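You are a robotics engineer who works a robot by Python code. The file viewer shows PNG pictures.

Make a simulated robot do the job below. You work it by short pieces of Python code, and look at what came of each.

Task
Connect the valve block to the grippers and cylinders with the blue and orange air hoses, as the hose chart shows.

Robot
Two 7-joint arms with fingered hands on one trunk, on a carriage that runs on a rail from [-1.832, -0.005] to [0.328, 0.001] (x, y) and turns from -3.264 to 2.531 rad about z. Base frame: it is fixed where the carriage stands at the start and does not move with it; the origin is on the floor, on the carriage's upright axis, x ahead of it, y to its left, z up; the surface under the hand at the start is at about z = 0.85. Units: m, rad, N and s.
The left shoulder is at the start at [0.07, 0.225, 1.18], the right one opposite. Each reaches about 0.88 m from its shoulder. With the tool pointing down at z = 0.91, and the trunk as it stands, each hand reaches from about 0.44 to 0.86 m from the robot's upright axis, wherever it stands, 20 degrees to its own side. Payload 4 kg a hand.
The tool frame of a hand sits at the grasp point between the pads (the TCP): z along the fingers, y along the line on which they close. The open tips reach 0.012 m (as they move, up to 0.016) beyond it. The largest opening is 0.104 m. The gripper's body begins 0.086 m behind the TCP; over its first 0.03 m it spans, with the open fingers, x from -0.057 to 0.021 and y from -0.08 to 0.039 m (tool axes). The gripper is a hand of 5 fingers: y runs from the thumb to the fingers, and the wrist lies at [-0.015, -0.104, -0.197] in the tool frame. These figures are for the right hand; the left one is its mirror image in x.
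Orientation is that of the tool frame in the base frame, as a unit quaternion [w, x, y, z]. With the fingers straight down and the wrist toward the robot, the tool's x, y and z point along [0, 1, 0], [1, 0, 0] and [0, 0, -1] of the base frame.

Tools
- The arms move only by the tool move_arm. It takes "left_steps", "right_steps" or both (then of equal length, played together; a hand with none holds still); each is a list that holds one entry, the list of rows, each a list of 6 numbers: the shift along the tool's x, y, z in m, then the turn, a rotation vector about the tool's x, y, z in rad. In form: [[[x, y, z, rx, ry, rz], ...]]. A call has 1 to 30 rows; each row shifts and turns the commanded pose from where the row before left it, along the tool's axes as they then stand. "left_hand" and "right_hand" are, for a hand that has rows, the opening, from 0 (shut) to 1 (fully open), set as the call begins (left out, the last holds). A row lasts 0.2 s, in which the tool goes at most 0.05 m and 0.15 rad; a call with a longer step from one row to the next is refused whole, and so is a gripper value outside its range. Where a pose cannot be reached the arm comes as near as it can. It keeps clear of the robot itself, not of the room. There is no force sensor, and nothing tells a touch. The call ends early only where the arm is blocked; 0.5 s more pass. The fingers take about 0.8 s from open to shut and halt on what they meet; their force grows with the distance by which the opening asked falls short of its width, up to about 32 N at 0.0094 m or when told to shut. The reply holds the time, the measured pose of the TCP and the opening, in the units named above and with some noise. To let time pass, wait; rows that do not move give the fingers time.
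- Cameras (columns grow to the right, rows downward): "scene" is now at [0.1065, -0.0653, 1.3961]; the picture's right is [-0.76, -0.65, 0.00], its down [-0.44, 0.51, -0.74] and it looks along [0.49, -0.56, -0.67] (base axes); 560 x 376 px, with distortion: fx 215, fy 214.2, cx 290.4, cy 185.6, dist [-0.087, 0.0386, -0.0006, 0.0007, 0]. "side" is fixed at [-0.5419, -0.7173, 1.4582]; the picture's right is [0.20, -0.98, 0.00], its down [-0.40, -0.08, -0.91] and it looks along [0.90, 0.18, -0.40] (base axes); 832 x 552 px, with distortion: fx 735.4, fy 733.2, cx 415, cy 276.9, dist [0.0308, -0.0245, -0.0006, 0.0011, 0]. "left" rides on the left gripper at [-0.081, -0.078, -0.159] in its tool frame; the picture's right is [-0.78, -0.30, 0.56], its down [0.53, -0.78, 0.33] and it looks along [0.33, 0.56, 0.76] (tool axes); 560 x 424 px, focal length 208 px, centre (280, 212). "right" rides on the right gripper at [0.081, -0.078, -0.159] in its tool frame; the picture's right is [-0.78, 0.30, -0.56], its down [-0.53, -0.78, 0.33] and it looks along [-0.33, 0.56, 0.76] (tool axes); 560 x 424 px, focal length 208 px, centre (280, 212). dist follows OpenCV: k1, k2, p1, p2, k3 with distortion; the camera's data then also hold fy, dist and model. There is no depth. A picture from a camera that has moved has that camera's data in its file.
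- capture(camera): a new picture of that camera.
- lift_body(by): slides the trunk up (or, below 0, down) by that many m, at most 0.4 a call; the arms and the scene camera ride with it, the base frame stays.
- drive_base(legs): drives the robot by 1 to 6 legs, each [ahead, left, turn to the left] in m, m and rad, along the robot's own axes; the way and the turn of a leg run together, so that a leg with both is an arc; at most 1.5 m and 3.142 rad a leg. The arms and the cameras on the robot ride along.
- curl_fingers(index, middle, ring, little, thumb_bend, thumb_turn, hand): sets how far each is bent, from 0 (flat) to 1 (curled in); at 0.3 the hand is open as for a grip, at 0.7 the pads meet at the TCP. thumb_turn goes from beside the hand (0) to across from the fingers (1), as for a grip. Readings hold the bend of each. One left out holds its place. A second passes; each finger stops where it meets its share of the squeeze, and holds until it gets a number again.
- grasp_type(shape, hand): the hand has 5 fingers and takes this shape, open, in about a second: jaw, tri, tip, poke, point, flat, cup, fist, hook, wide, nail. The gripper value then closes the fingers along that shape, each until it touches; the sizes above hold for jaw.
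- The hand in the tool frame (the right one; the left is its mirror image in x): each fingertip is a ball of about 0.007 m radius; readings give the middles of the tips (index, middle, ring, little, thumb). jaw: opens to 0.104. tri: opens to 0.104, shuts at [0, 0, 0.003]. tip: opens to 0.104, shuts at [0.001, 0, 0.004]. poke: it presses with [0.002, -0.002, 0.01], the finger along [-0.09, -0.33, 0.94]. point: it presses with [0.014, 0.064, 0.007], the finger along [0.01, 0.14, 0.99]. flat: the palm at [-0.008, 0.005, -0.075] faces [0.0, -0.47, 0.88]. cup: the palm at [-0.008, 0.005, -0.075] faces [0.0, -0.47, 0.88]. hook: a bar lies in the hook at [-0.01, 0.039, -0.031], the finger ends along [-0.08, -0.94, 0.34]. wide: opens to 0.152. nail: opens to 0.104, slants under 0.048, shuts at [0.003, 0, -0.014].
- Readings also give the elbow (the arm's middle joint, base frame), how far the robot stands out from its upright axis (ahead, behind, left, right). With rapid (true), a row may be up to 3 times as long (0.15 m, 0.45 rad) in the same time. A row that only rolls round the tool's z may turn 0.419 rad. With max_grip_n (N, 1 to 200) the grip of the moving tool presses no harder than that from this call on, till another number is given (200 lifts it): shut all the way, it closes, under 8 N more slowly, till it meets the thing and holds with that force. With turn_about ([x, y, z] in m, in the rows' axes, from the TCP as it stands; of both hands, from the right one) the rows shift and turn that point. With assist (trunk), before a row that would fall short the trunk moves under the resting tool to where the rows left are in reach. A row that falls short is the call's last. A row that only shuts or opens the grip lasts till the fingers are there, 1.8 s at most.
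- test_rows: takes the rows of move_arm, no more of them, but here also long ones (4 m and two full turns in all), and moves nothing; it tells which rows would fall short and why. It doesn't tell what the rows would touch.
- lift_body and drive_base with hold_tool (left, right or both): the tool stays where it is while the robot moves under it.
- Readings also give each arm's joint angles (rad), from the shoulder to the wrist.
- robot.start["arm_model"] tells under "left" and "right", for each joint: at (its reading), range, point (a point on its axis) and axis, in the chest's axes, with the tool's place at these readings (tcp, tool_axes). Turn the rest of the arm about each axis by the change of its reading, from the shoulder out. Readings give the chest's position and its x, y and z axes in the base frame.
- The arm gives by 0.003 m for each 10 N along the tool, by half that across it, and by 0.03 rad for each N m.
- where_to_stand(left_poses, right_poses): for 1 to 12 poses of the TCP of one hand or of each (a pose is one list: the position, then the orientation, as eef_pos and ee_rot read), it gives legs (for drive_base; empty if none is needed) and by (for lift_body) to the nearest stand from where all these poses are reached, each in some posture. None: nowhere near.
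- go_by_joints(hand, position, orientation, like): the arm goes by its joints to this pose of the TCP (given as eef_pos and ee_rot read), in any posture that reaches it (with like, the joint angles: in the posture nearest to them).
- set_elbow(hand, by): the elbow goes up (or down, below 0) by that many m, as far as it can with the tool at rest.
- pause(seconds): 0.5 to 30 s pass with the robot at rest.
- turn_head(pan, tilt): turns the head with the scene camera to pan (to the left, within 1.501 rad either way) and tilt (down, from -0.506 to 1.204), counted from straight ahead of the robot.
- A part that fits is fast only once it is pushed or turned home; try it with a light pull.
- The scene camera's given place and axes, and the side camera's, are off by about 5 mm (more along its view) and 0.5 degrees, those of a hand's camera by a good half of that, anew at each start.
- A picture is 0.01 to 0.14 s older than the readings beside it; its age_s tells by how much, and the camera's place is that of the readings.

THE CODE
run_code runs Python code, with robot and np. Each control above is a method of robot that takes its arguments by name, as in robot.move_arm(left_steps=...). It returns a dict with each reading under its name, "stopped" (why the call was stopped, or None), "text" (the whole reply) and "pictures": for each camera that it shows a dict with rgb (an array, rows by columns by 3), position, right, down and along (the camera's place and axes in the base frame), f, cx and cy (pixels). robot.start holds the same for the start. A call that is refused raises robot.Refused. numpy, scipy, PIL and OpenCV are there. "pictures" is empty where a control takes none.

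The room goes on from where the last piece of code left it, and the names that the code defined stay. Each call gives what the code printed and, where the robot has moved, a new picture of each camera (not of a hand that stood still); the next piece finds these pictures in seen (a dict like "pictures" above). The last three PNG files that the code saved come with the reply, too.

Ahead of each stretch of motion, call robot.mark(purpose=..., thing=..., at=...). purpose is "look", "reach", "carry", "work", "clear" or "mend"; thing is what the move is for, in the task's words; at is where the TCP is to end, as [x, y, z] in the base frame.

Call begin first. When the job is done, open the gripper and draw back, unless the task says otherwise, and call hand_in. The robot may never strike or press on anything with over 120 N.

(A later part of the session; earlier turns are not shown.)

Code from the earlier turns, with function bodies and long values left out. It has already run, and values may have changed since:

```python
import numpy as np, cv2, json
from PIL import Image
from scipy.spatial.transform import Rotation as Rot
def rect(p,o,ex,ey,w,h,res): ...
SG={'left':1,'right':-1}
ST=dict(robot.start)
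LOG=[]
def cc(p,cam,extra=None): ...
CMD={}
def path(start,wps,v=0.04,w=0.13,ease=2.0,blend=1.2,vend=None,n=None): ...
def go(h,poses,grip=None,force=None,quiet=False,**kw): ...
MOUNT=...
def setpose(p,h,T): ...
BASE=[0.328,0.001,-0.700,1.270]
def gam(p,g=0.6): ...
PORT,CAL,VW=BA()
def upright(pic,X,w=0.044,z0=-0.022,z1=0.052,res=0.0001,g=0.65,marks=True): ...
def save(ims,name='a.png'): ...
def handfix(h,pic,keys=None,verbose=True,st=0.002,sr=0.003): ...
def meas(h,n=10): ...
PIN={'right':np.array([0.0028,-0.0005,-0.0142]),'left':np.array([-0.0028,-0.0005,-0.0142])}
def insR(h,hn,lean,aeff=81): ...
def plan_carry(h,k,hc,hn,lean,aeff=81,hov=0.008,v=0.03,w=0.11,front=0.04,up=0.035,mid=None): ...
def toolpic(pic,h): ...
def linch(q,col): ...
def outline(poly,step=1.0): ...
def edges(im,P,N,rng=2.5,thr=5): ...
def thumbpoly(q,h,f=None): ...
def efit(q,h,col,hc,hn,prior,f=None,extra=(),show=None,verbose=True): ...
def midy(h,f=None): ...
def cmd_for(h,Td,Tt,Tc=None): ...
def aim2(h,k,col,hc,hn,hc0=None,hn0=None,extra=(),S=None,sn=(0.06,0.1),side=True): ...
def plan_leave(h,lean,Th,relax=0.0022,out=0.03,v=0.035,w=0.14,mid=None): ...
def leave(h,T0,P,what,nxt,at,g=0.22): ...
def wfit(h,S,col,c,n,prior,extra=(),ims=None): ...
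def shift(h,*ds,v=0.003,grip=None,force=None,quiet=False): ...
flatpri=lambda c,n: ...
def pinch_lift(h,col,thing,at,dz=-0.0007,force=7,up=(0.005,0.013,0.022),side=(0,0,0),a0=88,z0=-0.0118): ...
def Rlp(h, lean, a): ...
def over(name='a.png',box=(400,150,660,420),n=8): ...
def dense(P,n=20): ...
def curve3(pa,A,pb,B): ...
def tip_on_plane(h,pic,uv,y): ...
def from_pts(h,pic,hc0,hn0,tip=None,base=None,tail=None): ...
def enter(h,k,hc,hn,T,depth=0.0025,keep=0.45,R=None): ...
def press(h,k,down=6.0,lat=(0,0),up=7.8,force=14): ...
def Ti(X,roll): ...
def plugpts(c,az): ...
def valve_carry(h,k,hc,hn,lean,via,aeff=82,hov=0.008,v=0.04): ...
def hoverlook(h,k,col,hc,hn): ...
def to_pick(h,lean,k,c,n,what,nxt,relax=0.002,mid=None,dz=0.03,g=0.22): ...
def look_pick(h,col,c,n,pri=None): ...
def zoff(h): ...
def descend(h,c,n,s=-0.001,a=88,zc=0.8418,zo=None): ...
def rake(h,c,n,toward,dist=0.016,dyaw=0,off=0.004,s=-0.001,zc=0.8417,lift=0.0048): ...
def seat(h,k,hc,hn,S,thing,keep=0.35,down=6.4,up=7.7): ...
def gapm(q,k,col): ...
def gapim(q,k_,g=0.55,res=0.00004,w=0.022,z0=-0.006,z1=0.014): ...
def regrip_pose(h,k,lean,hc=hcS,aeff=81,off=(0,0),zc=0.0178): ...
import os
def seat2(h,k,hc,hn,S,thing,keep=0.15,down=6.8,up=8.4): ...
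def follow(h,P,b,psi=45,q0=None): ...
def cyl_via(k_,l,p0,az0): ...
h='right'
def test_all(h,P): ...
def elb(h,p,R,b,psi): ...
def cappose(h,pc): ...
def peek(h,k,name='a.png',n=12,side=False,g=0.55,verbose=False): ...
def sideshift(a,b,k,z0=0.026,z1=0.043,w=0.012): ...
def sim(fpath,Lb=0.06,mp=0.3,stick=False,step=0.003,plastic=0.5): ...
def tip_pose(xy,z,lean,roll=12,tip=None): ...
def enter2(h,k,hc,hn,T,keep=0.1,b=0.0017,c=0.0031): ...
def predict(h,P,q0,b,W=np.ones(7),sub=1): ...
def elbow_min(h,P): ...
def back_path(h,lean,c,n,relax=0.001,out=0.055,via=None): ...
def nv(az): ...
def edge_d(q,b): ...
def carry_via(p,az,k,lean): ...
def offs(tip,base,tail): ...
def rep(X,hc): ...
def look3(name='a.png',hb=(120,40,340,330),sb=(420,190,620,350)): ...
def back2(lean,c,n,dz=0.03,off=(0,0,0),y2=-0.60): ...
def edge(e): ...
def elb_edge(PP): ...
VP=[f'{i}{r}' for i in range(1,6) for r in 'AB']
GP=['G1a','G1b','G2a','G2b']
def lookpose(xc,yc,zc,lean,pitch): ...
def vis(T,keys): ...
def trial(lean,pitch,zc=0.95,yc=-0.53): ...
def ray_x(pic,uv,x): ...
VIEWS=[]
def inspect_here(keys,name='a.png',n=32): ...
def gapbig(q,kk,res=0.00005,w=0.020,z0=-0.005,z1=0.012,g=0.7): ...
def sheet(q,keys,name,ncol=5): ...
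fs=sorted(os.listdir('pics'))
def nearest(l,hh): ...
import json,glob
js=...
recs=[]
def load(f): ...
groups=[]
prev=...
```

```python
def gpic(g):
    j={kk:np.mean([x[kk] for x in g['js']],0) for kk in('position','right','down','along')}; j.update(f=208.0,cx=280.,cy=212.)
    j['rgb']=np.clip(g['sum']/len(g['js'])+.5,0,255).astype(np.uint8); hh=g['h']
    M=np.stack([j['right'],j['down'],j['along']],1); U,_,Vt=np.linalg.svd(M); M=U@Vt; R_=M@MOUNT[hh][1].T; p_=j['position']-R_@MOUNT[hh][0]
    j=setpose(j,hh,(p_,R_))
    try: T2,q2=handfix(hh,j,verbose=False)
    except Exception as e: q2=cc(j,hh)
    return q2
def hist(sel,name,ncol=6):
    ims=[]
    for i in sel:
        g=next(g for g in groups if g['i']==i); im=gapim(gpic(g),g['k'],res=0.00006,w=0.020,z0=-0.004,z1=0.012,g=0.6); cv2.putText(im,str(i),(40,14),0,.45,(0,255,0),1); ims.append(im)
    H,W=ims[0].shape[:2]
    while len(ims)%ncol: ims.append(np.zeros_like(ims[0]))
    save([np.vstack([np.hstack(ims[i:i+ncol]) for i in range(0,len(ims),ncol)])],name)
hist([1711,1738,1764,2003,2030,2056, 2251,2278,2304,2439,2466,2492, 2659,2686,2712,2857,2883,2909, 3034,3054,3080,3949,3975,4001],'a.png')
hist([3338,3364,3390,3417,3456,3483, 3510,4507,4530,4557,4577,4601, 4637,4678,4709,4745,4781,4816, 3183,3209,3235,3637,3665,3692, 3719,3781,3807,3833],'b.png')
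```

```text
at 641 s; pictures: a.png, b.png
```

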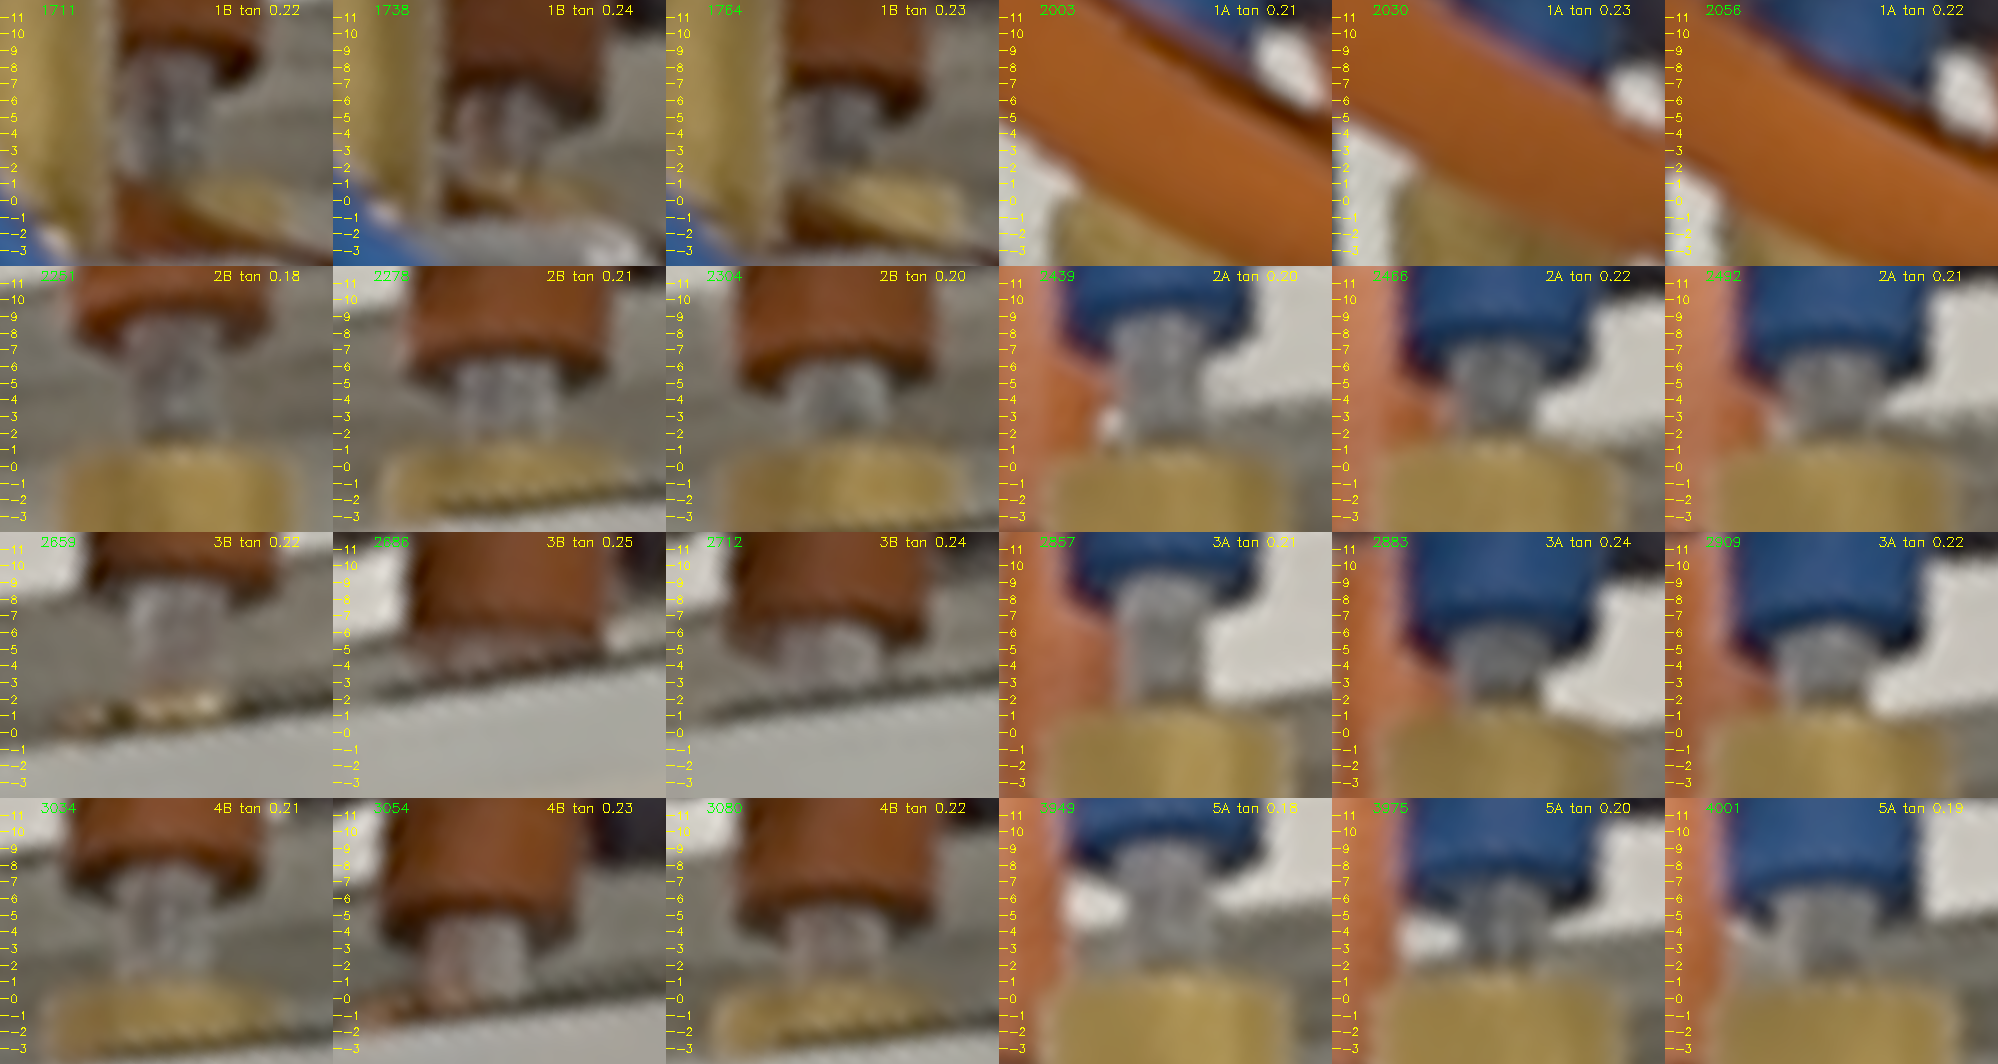

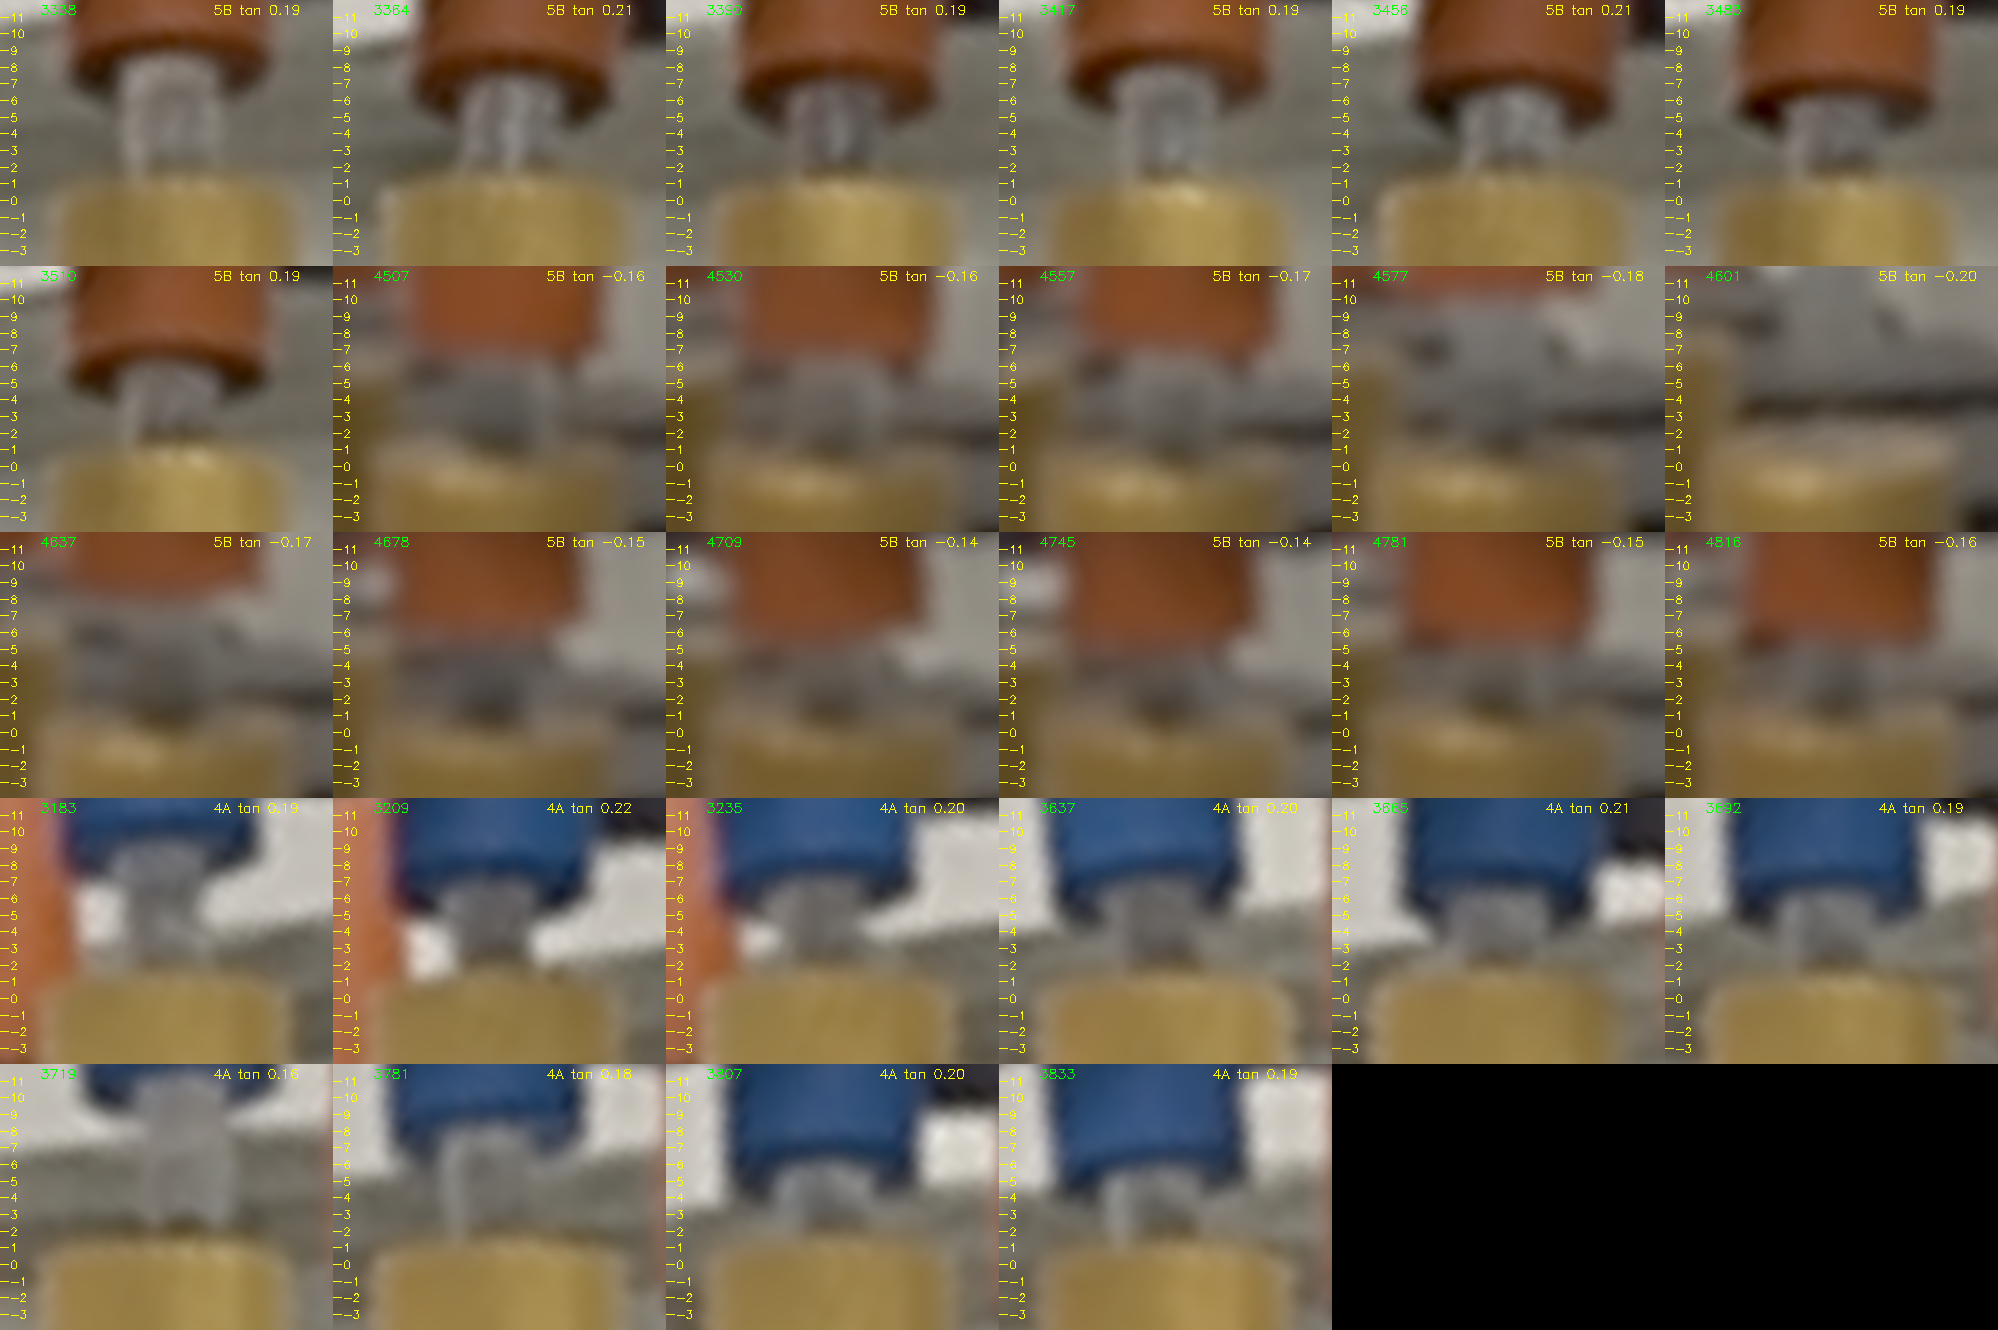

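```python
for lean,pitch in ((80,92),(88,92),(80,86)):
    for xc in (0.68,0.72,0.76,0.82,0.86):
        T=lookpose(xc,-0.49,0.932,lean,pitch); PP=path(CMD[h],[T],v=0.04); o=predict(h,PP,ST[h+'_joint angles'],BASE)
        print(lean,pitch,xc,T[0].round(3),None if o[-1] is None else (o[-1][0].round(2).tolist(),o[-1][1].round(2).tolist()),vis(T,VP+GP))
```

```text
80 92 0.68 [ 0.73  -0.657  1.018] ([0.1, -0.04, 1.16, 1.98, -0.44, -0.4, -1.3], [0.49, -0.2, 0.92]) ['1A:0.93', '1B:1.11', '2A:0.84', '3A:0.75', '4A:0.66', '5A:0.55', '5B:0.74', 'G1a:1.49', 'G1b:1.41', 'G2a:1.31', 'G2b:1.23']
80 92 0.72 [ 0.77  -0.657  1.018] ([0.22, -0.02, 1.15, 1.89, -0.53, -0.37, -1.32], [0.53, -0.19, 0.92]) ['1A:0.85', '2A:0.76', '3A:0.66', '4A:0.56', '4B:0.74', '5B:0.64', 'G1a:1.42', 'G1b:1.34', 'G2a:1.23', 'G2b:1.15']
80 92 0.76 [ 0.81  -0.657  1.018] ([0.35, -0.01, 1.15, 1.79, -0.62, -0.32, -1.33], [0.57, -0.19, 0.94]) ['1A:0.77', '2A:0.67', '3A:0.57', '3B:0.75', '4B:0.65', 'G1a:1.35', 'G1b:1.27', 'G2a:1.16', 'G2b:1.08']
80 92 0.82 [ 0.87  -0.657  1.018] ([0.56, -0.0, 1.21, 1.62, -0.78, -0.21, -1.35], [0.64, -0.18, 0.97]) ['1A:0.64', '2A:0.53', '2B:0.72', 'G1a:1.24', 'G1b:1.16', 'G2a:1.04', 'G2b:0.96']
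80 92 0.86 [ 0.91  -0.657  1.018] ([0.73, 0.01, 1.3, 1.48, -0.94, -0.09, -1.36], [0.68, -0.17, 1.01]) ['1A:0.54', '1B:0.72', 'G1a:1.17', 'G1b:1.09', 'G2a:0.96', 'G2b:0.87']
88 92 0.68 [ 0.753 -0.649  1.018] ([-0.02, 0.01, 1.09, 1.99, -0.26, -0.41, -1.33], [0.46, -0.22, 0.91]) ['1A:0.90', '1B:1.07', '2A:0.79', '3A:0.67', '4A:0.55', 'G1a:1.58', 'G1b:1.48', 'G2a:1.34', 'G2b:1.23']
88 92 0.72 [ 0.793 -0.649  1.018] ([0.09, 0.04, 1.06, 1.9, -0.36, -0.4, -1.32], [0.49, -0.22, 0.92]) ['1A:0.80', '2A:0.68', '3A:0.56', '4B:0.60', 'G1a:1.49', 'G1b:1.38', 'G2a:1.24', 'G2b:1.13']
88 92 0.76 [ 0.833 -0.649  1.018] ([0.21, 0.06, 1.04, 1.8, -0.44, -0.37, -1.33], [0.53, -0.22, 0.93]) ['1A:0.69', '2A:0.57', '3B:0.61', 'G1a:1.39', 'G1b:1.29', 'G2a:1.14', 'G2b:1.04']
88 92 0.82 [ 0.893 -0.649  1.018] ([0.4, 0.07, 1.05, 1.63, -0.57, -0.29, -1.36], [0.59, -0.21, 0.95]) ['1A:0.52', 'G1a:1.25', 'G1b:1.15', 'G2a:0.99', 'G2b:0.88']
88 92 0.86 [ 0.933 -0.649  1.018] ([0.54, 0.08, 1.09, 1.49, -0.68, -0.21, -1.36], [0.63, -0.2, 0.97]) ['G1a:1.16', 'G1b:1.05', 'G2a:0.89', 'G2b:0.77']
80 86 0.68 [ 0.728 -0.665  1.002] ([0.09, -0.01, 1.17, 1.97, -0.36, -0.5, -1.29], [0.49, -0.21, 0.92]) ['1A:1.00', '1B:1.20', '2A:0.91', '3A:0.82', '4A:0.73', '5A:0.63', '5B:0.83', 'G1a:1.58', 'G1b:1.50', 'G2a:1.39', 'G2b:1.31']
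80 86 0.72 [ 0.768 -0.665  1.002] ([0.21, 0.01, 1.16, 1.88, -0.44, -0.47, -1.31], [0.53, -0.2, 0.92]) ['1A:0.92', '2A:0.83', '3A:0.74', '4A:0.64', '4B:0.84', '5B:0.74', 'G1a:1.51', 'G1b:1.43', 'G2a:1.32', 'G2b:1.23']
80 86 0.76 [ 0.808 -0.665  1.002] ([0.33, 0.03, 1.14, 1.78, -0.55, -0.43, -1.3], [0.57, -0.2, 0.94]) ['1A:0.84', '2A:0.75', '3A:0.65', '3B:0.85', '4B:0.75', 'G1a:1.44', 'G1b:1.35', 'G2a:1.24', 'G2b:1.16']
80 86 0.82 [ 0.868 -0.665  1.002] ([0.52, 0.04, 1.17, 1.61, -0.73, -0.33, -1.28], [0.63, -0.19, 0.96]) ['1A:0.71', '2A:0.61', '2B:0.81', 'G1a:1.32', 'G1b:1.24', 'G2a:1.13', 'G2b:1.04']
80 86 0.86 [ 0.908 -0.665  1.002] ([0.69, 0.05, 1.25, 1.47, -0.87, -0.22, -1.3], [0.67, -0.18, 1.0]) ['1A:0.62', '1B:0.82', 'G1a:1.25', 'G1b:1.17', 'G2a:1.05', 'G2b:0.96']
at 641 s; pictures: none, as the robot has not moved
```

```python
for lean,pitch in ((80,92),(88,92),(75,92),(88,86)):
    T1=lookpose(0.685,-0.495,0.932,lean,pitch); T2=lookpose(0.86,-0.52,0.932,lean,pitch)
    PP=path(CMD[h],[T1,T2],v=0.03); print(lean,pitch,T1[0].round(3),T2[0].round(3),test_all(h,PP)[:260])
```

```text
80 92 [ 0.735 -0.662  1.018] [ 0.91  -0.687  1.018] every row is in reach
right fingertips at the last pose, as now bent (base frame): [[0.933, -0.676, 1.015], [0.916, -0.639, 1.025], [0.915, -0.629, 1.041], [0.914, -0.622, 1.052], [0.895, -0.668, 1.014]]
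88 92 [ 0.758 -0.654  1.018] [ 0.933 -0.679  1.018] every row is in reach
right fingertips at the last pose, as now bent (base frame): [[0.954, -0.664, 1.015], [0.932, -0.63, 1.025], [0.929, -0.62, 1.041], [0.928, -0.614, 1.052], [0.915, -0.662, 1.014]]
75 92 [ 0.72  -0.666  1.018] [ 0.895 -0.691  1.018] every row is in reach
right fingertips at the last pose, as now bent (base frame): [[0.919, -0.681, 1.015], [0.905, -0.643, 1.025], [0.905, -0.633, 1.041], [0.905, -0.626, 1.052], [0.882, -0.67, 1.014]]
88 86 [ 0.757 -0.662  1.002] [ 0.932 -0.687  1.002] every row is in reach
right fingertips at the last pose, as now bent (base frame): [[0.954, -0.672, 1.0], [0.932, -0.639, 1.013], [0.929, -0.631, 1.03], [0.927, -0.626, 1.041], [0.915, -0.67, 0.999]]
at 641 s; pictures: scene, side
```

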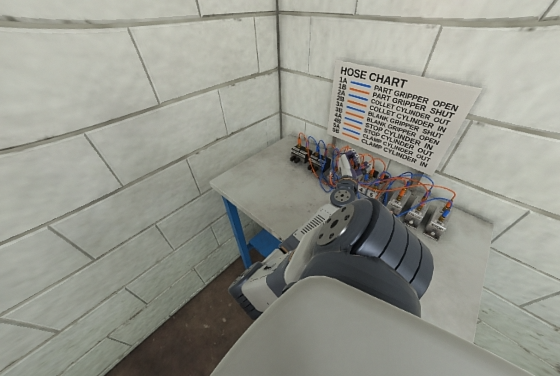

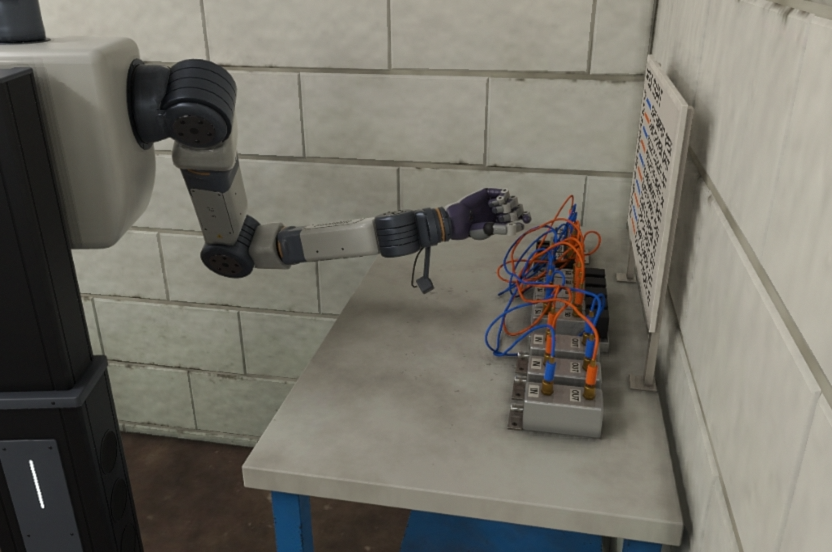

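```python
T1=lookpose(0.69,-0.497,0.936,82,92)
robot.mark(purpose='look',thing='seating of the plugs in valve 1',at=[float(x) for x in T1[0].round(3)])
go(h,path(CMD[h],[T1],v=0.03,w=0.06))
X=peek(h,'1A',name=None,n=32); VIEWS.append(X)
sheet(X['q'],['1A','2A','3A','4A','5A','1B','2B','3B','4B','5B','G1a','G1b','G2a','G2b'],'a.png')
def front(q,x0,x1,y,z0=0.885,z1=1.04,res=0.00014,g=0.7):
    im=rect(gam(q,g),(x1,y,z1),(-1,0,0),(0,0,-1),x1-x0,z1-z0,res).copy()
    for x in np.arange(np.ceil(x0/0.02)*0.02,x1,0.02):
        u=int(round((x1-x)/res)); cv2.line(im,(u,0),(u,8),(255,255,0),1); cv2.putText(im,f'{x:.2f}',(u-14,22),0,.4,(255,255,0),1)
    for z in np.arange(np.ceil(z0/0.02)*0.02,z1,0.02):
        v=int(round((z1-z)/res)); cv2.line(im,(0,v),(8,v),(255,255,0),1); cv2.putText(im,f'{z:.2f}',(10,v+4),0,.4,(255,255,0),1)
    return im
save([front(X['q'],0.60,0.86,-0.7155)],'c.png')
```

```text
t=642.6 right at [ 0.7479 -0.6597  1.0227] meas-cmd [2.3807 2.7129 0.2003] [0.   0.15 0.14] fk-cmd [ 1.3  1.9 -1.2] gap 0.0236 q [0.757, -0.108, 1.695, 1.955, 0.679, -0.552, -2.974] elbow [0.6703, -0.1288, 1.0083] chest z 1.2551
 handfix [ 1.8  1.4 -1.3]
at 643 s; pictures: scene, right, side, a.png, c.png
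```

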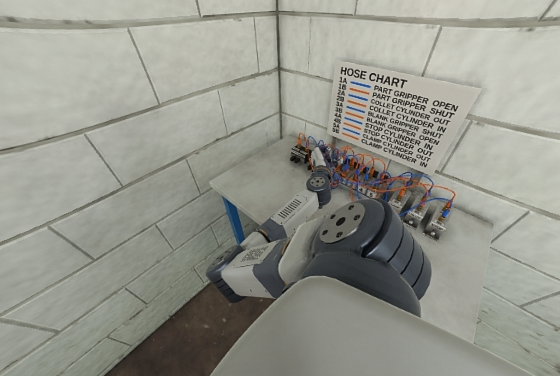

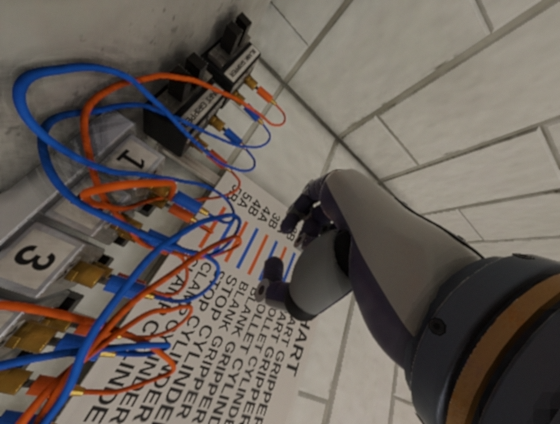

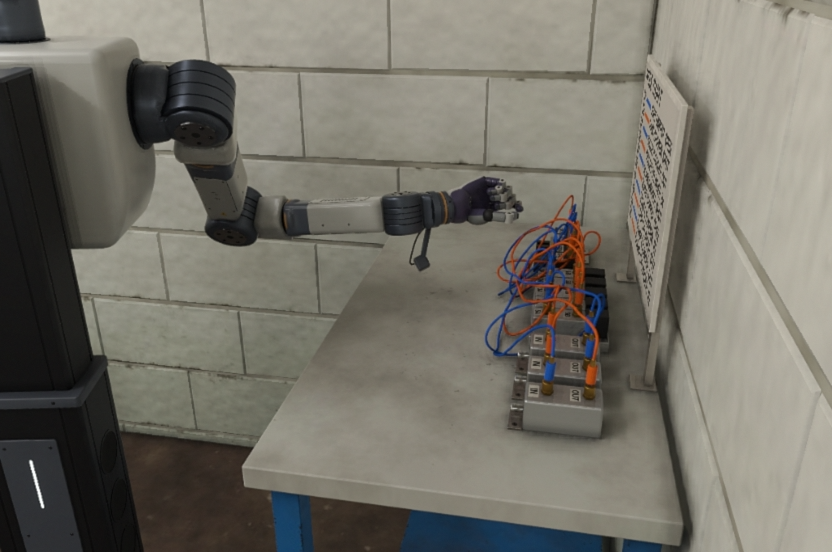

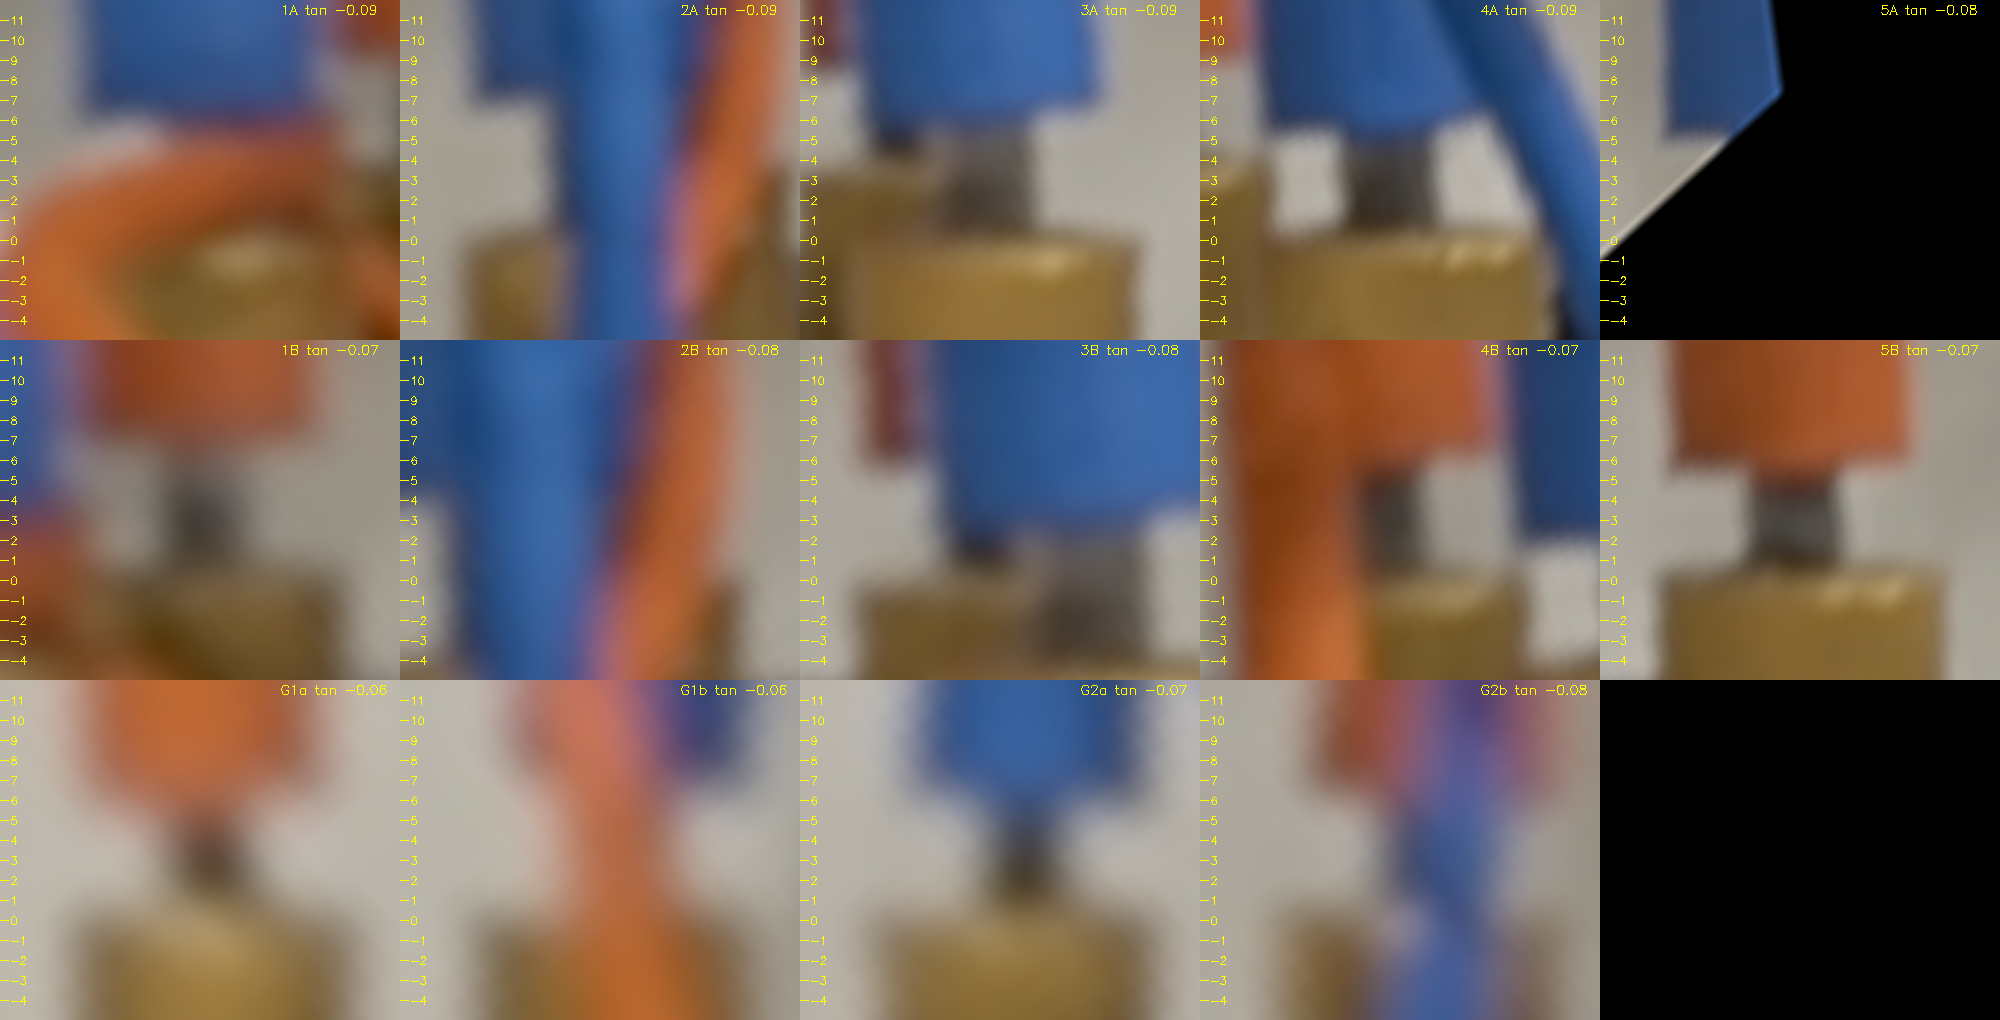

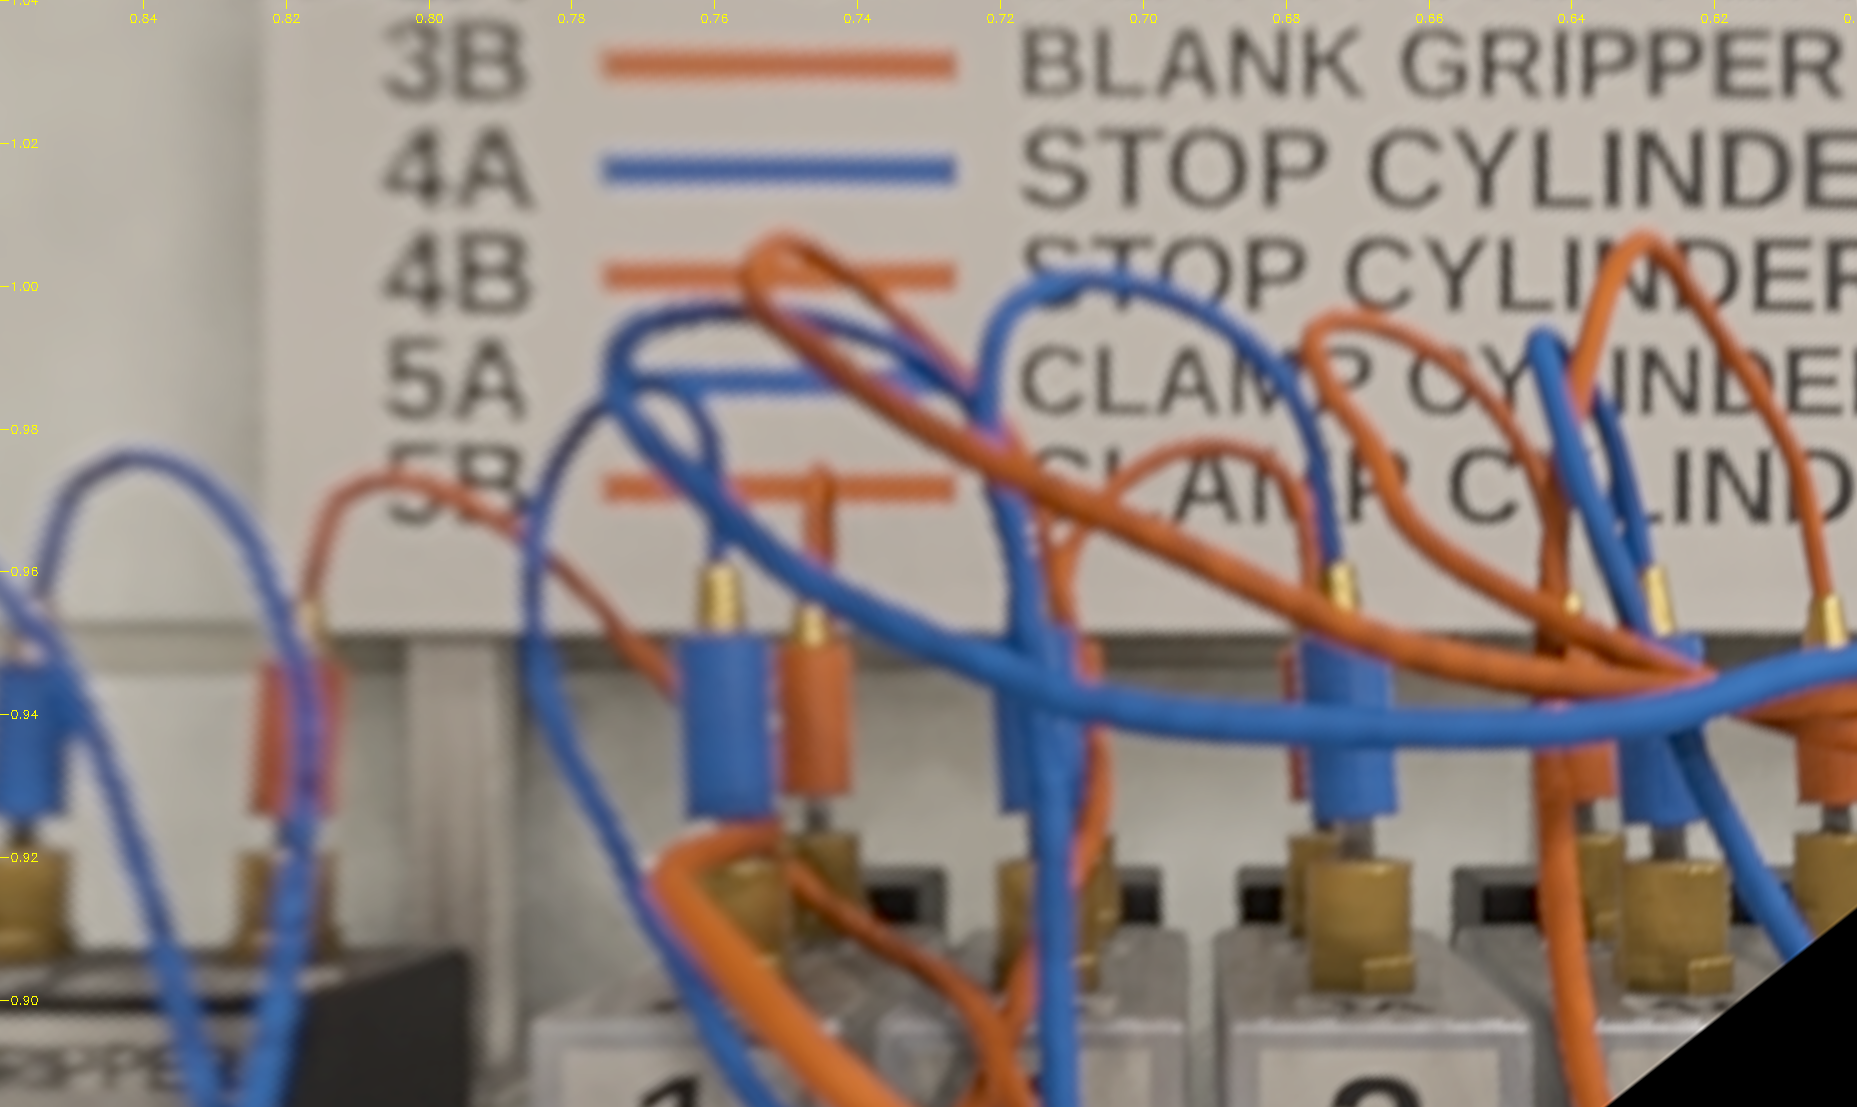

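```python
T2=lookpose(0.875,-0.55,0.932,82,92); P=path(CMD[h],[(T1[0]+[0.07,0,0.003],T1[1]),T2],v=0.04); t_=test_all(h,P); print(T2[0],t_[:200])
robot.mark(purpose='look',thing='seating of the plugs in the two grippers',at=[float(x) for x in T2[0].round(3)])
if t_.startswith('every'):
    go(h,P); X=peek(h,'G2a',name=None,n=32); VIEWS.append(X)
    sheet(X['q'],['G1a','G1b','G2a','G2b','1A','1B'],'a.png',ncol=3); save([front(X['q'],0.72,1.04,-0.753,res=0.00018)],'c.png')
```

```text
[ 0.9305 -0.7154  1.0185] every row is in reach
right fingertips at the last pose, as now bent (base frame): [[0.953, -0.703, 1.015], [0.935, -0.667, 1.025], [0.934, -0.657, 1.041], [0.933, -0.65, 1.052], [0.915, -0.697, 1.014
t=644.7 right at [ 0.9316 -0.714   1.0174] meas-cmd [ 1.0807  1.4129 -1.0997] [0.12 0.26 0.14] fk-cmd [ 1.3  2.1 -0.1] gap 0.0236 q [0.787, 0.185, 1.36, 1.258, 0.239, -0.042, -2.56] elbow [0.6974, -0.2253, 1.0272] chest z 1.257
 handfix [ 1.8  1.2 -1.1]
at 645 s; pictures: scene, right, side, a.png, c.png
```

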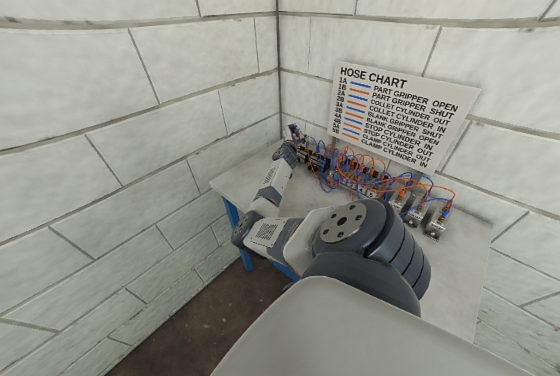

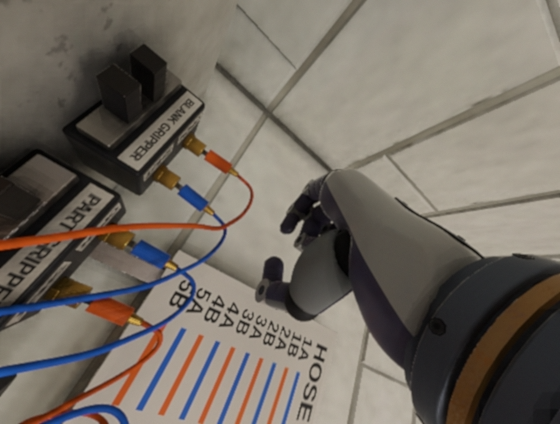

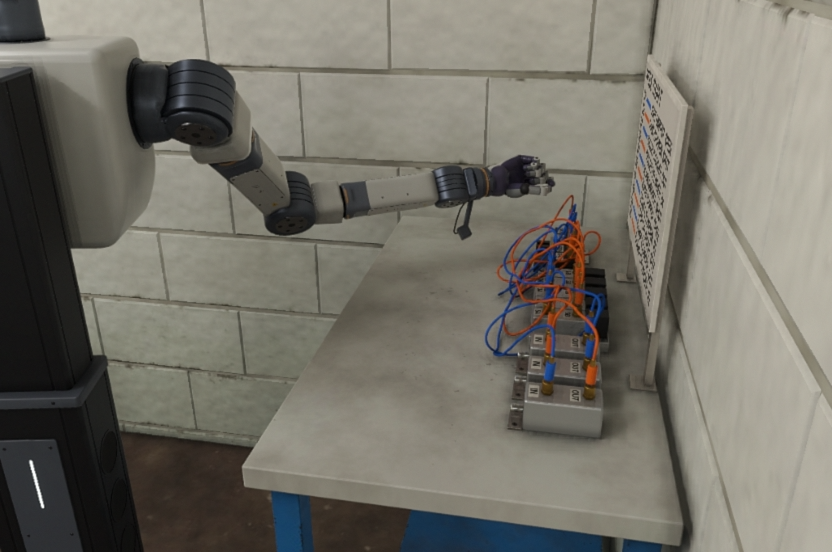

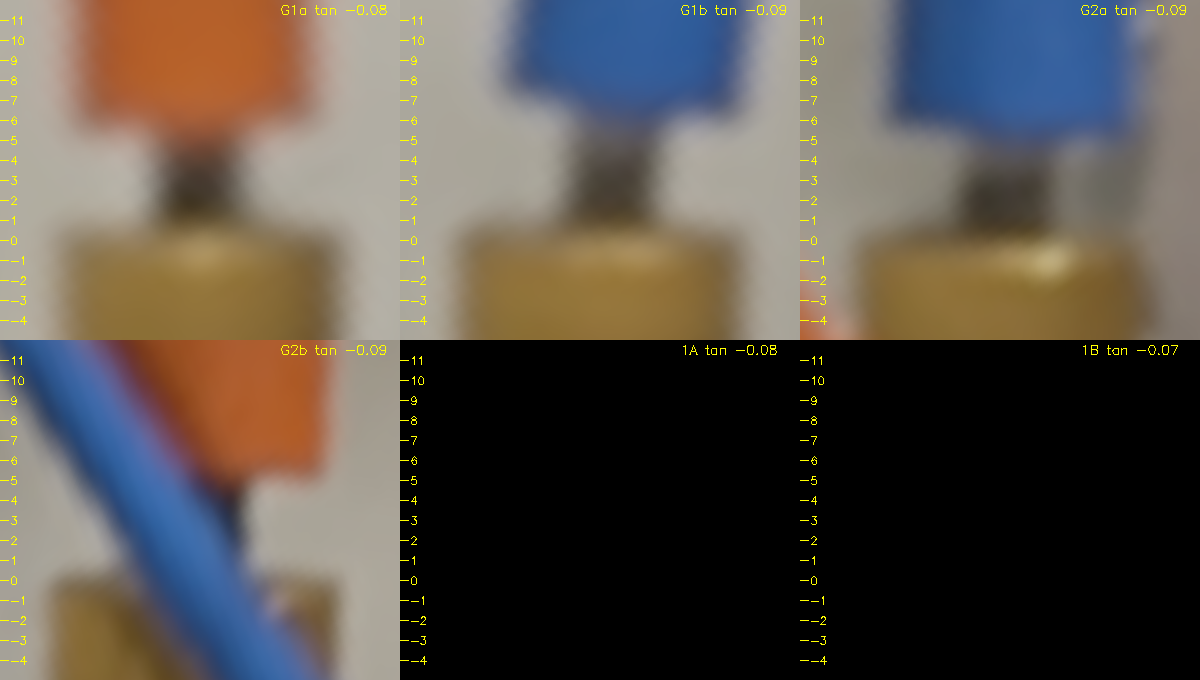

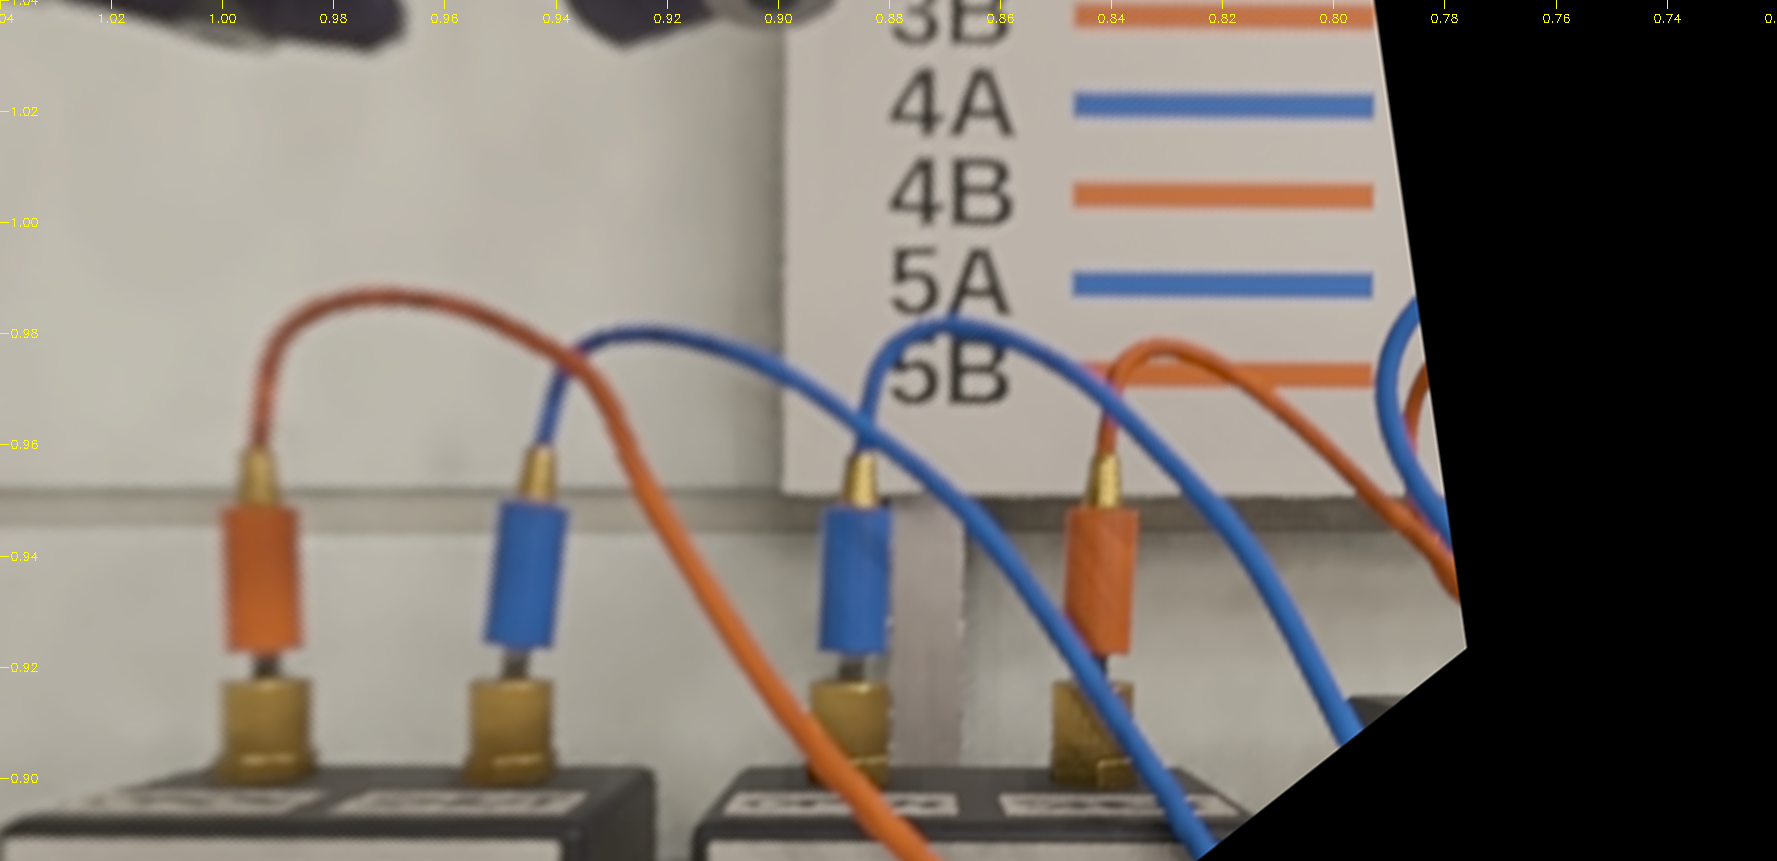

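```python
def hist2(sel,name):
    ims=[]
    for i in sel:
        g=next(g for g in groups if g['i']==i); q=gpic(g); im=upright(q,PORT[g['k']],w=0.026,z0=-0.006,z1=0.044,res=0.0001,g=0.6); cv2.putText(im,g['k']+' '+str(i),(40,30),0,.45,(0,255,0),1)
        ims.append(np.vstack([im,cv2.resize(gapim(q,g['k'],res=0.00006,w=0.020,z0=-0.004,z1=0.012,g=0.6),(im.shape[1],208))]))
    save(ims,name)
hist2([1122,1157,1192,1227,1242,1377,1392,1407],'a.png')
hist2([2251,2278,2304,2439,2466,2492,2883,2909],'b.png')
```

```text
at 645 s; pictures: none, as the robot has not moved
```

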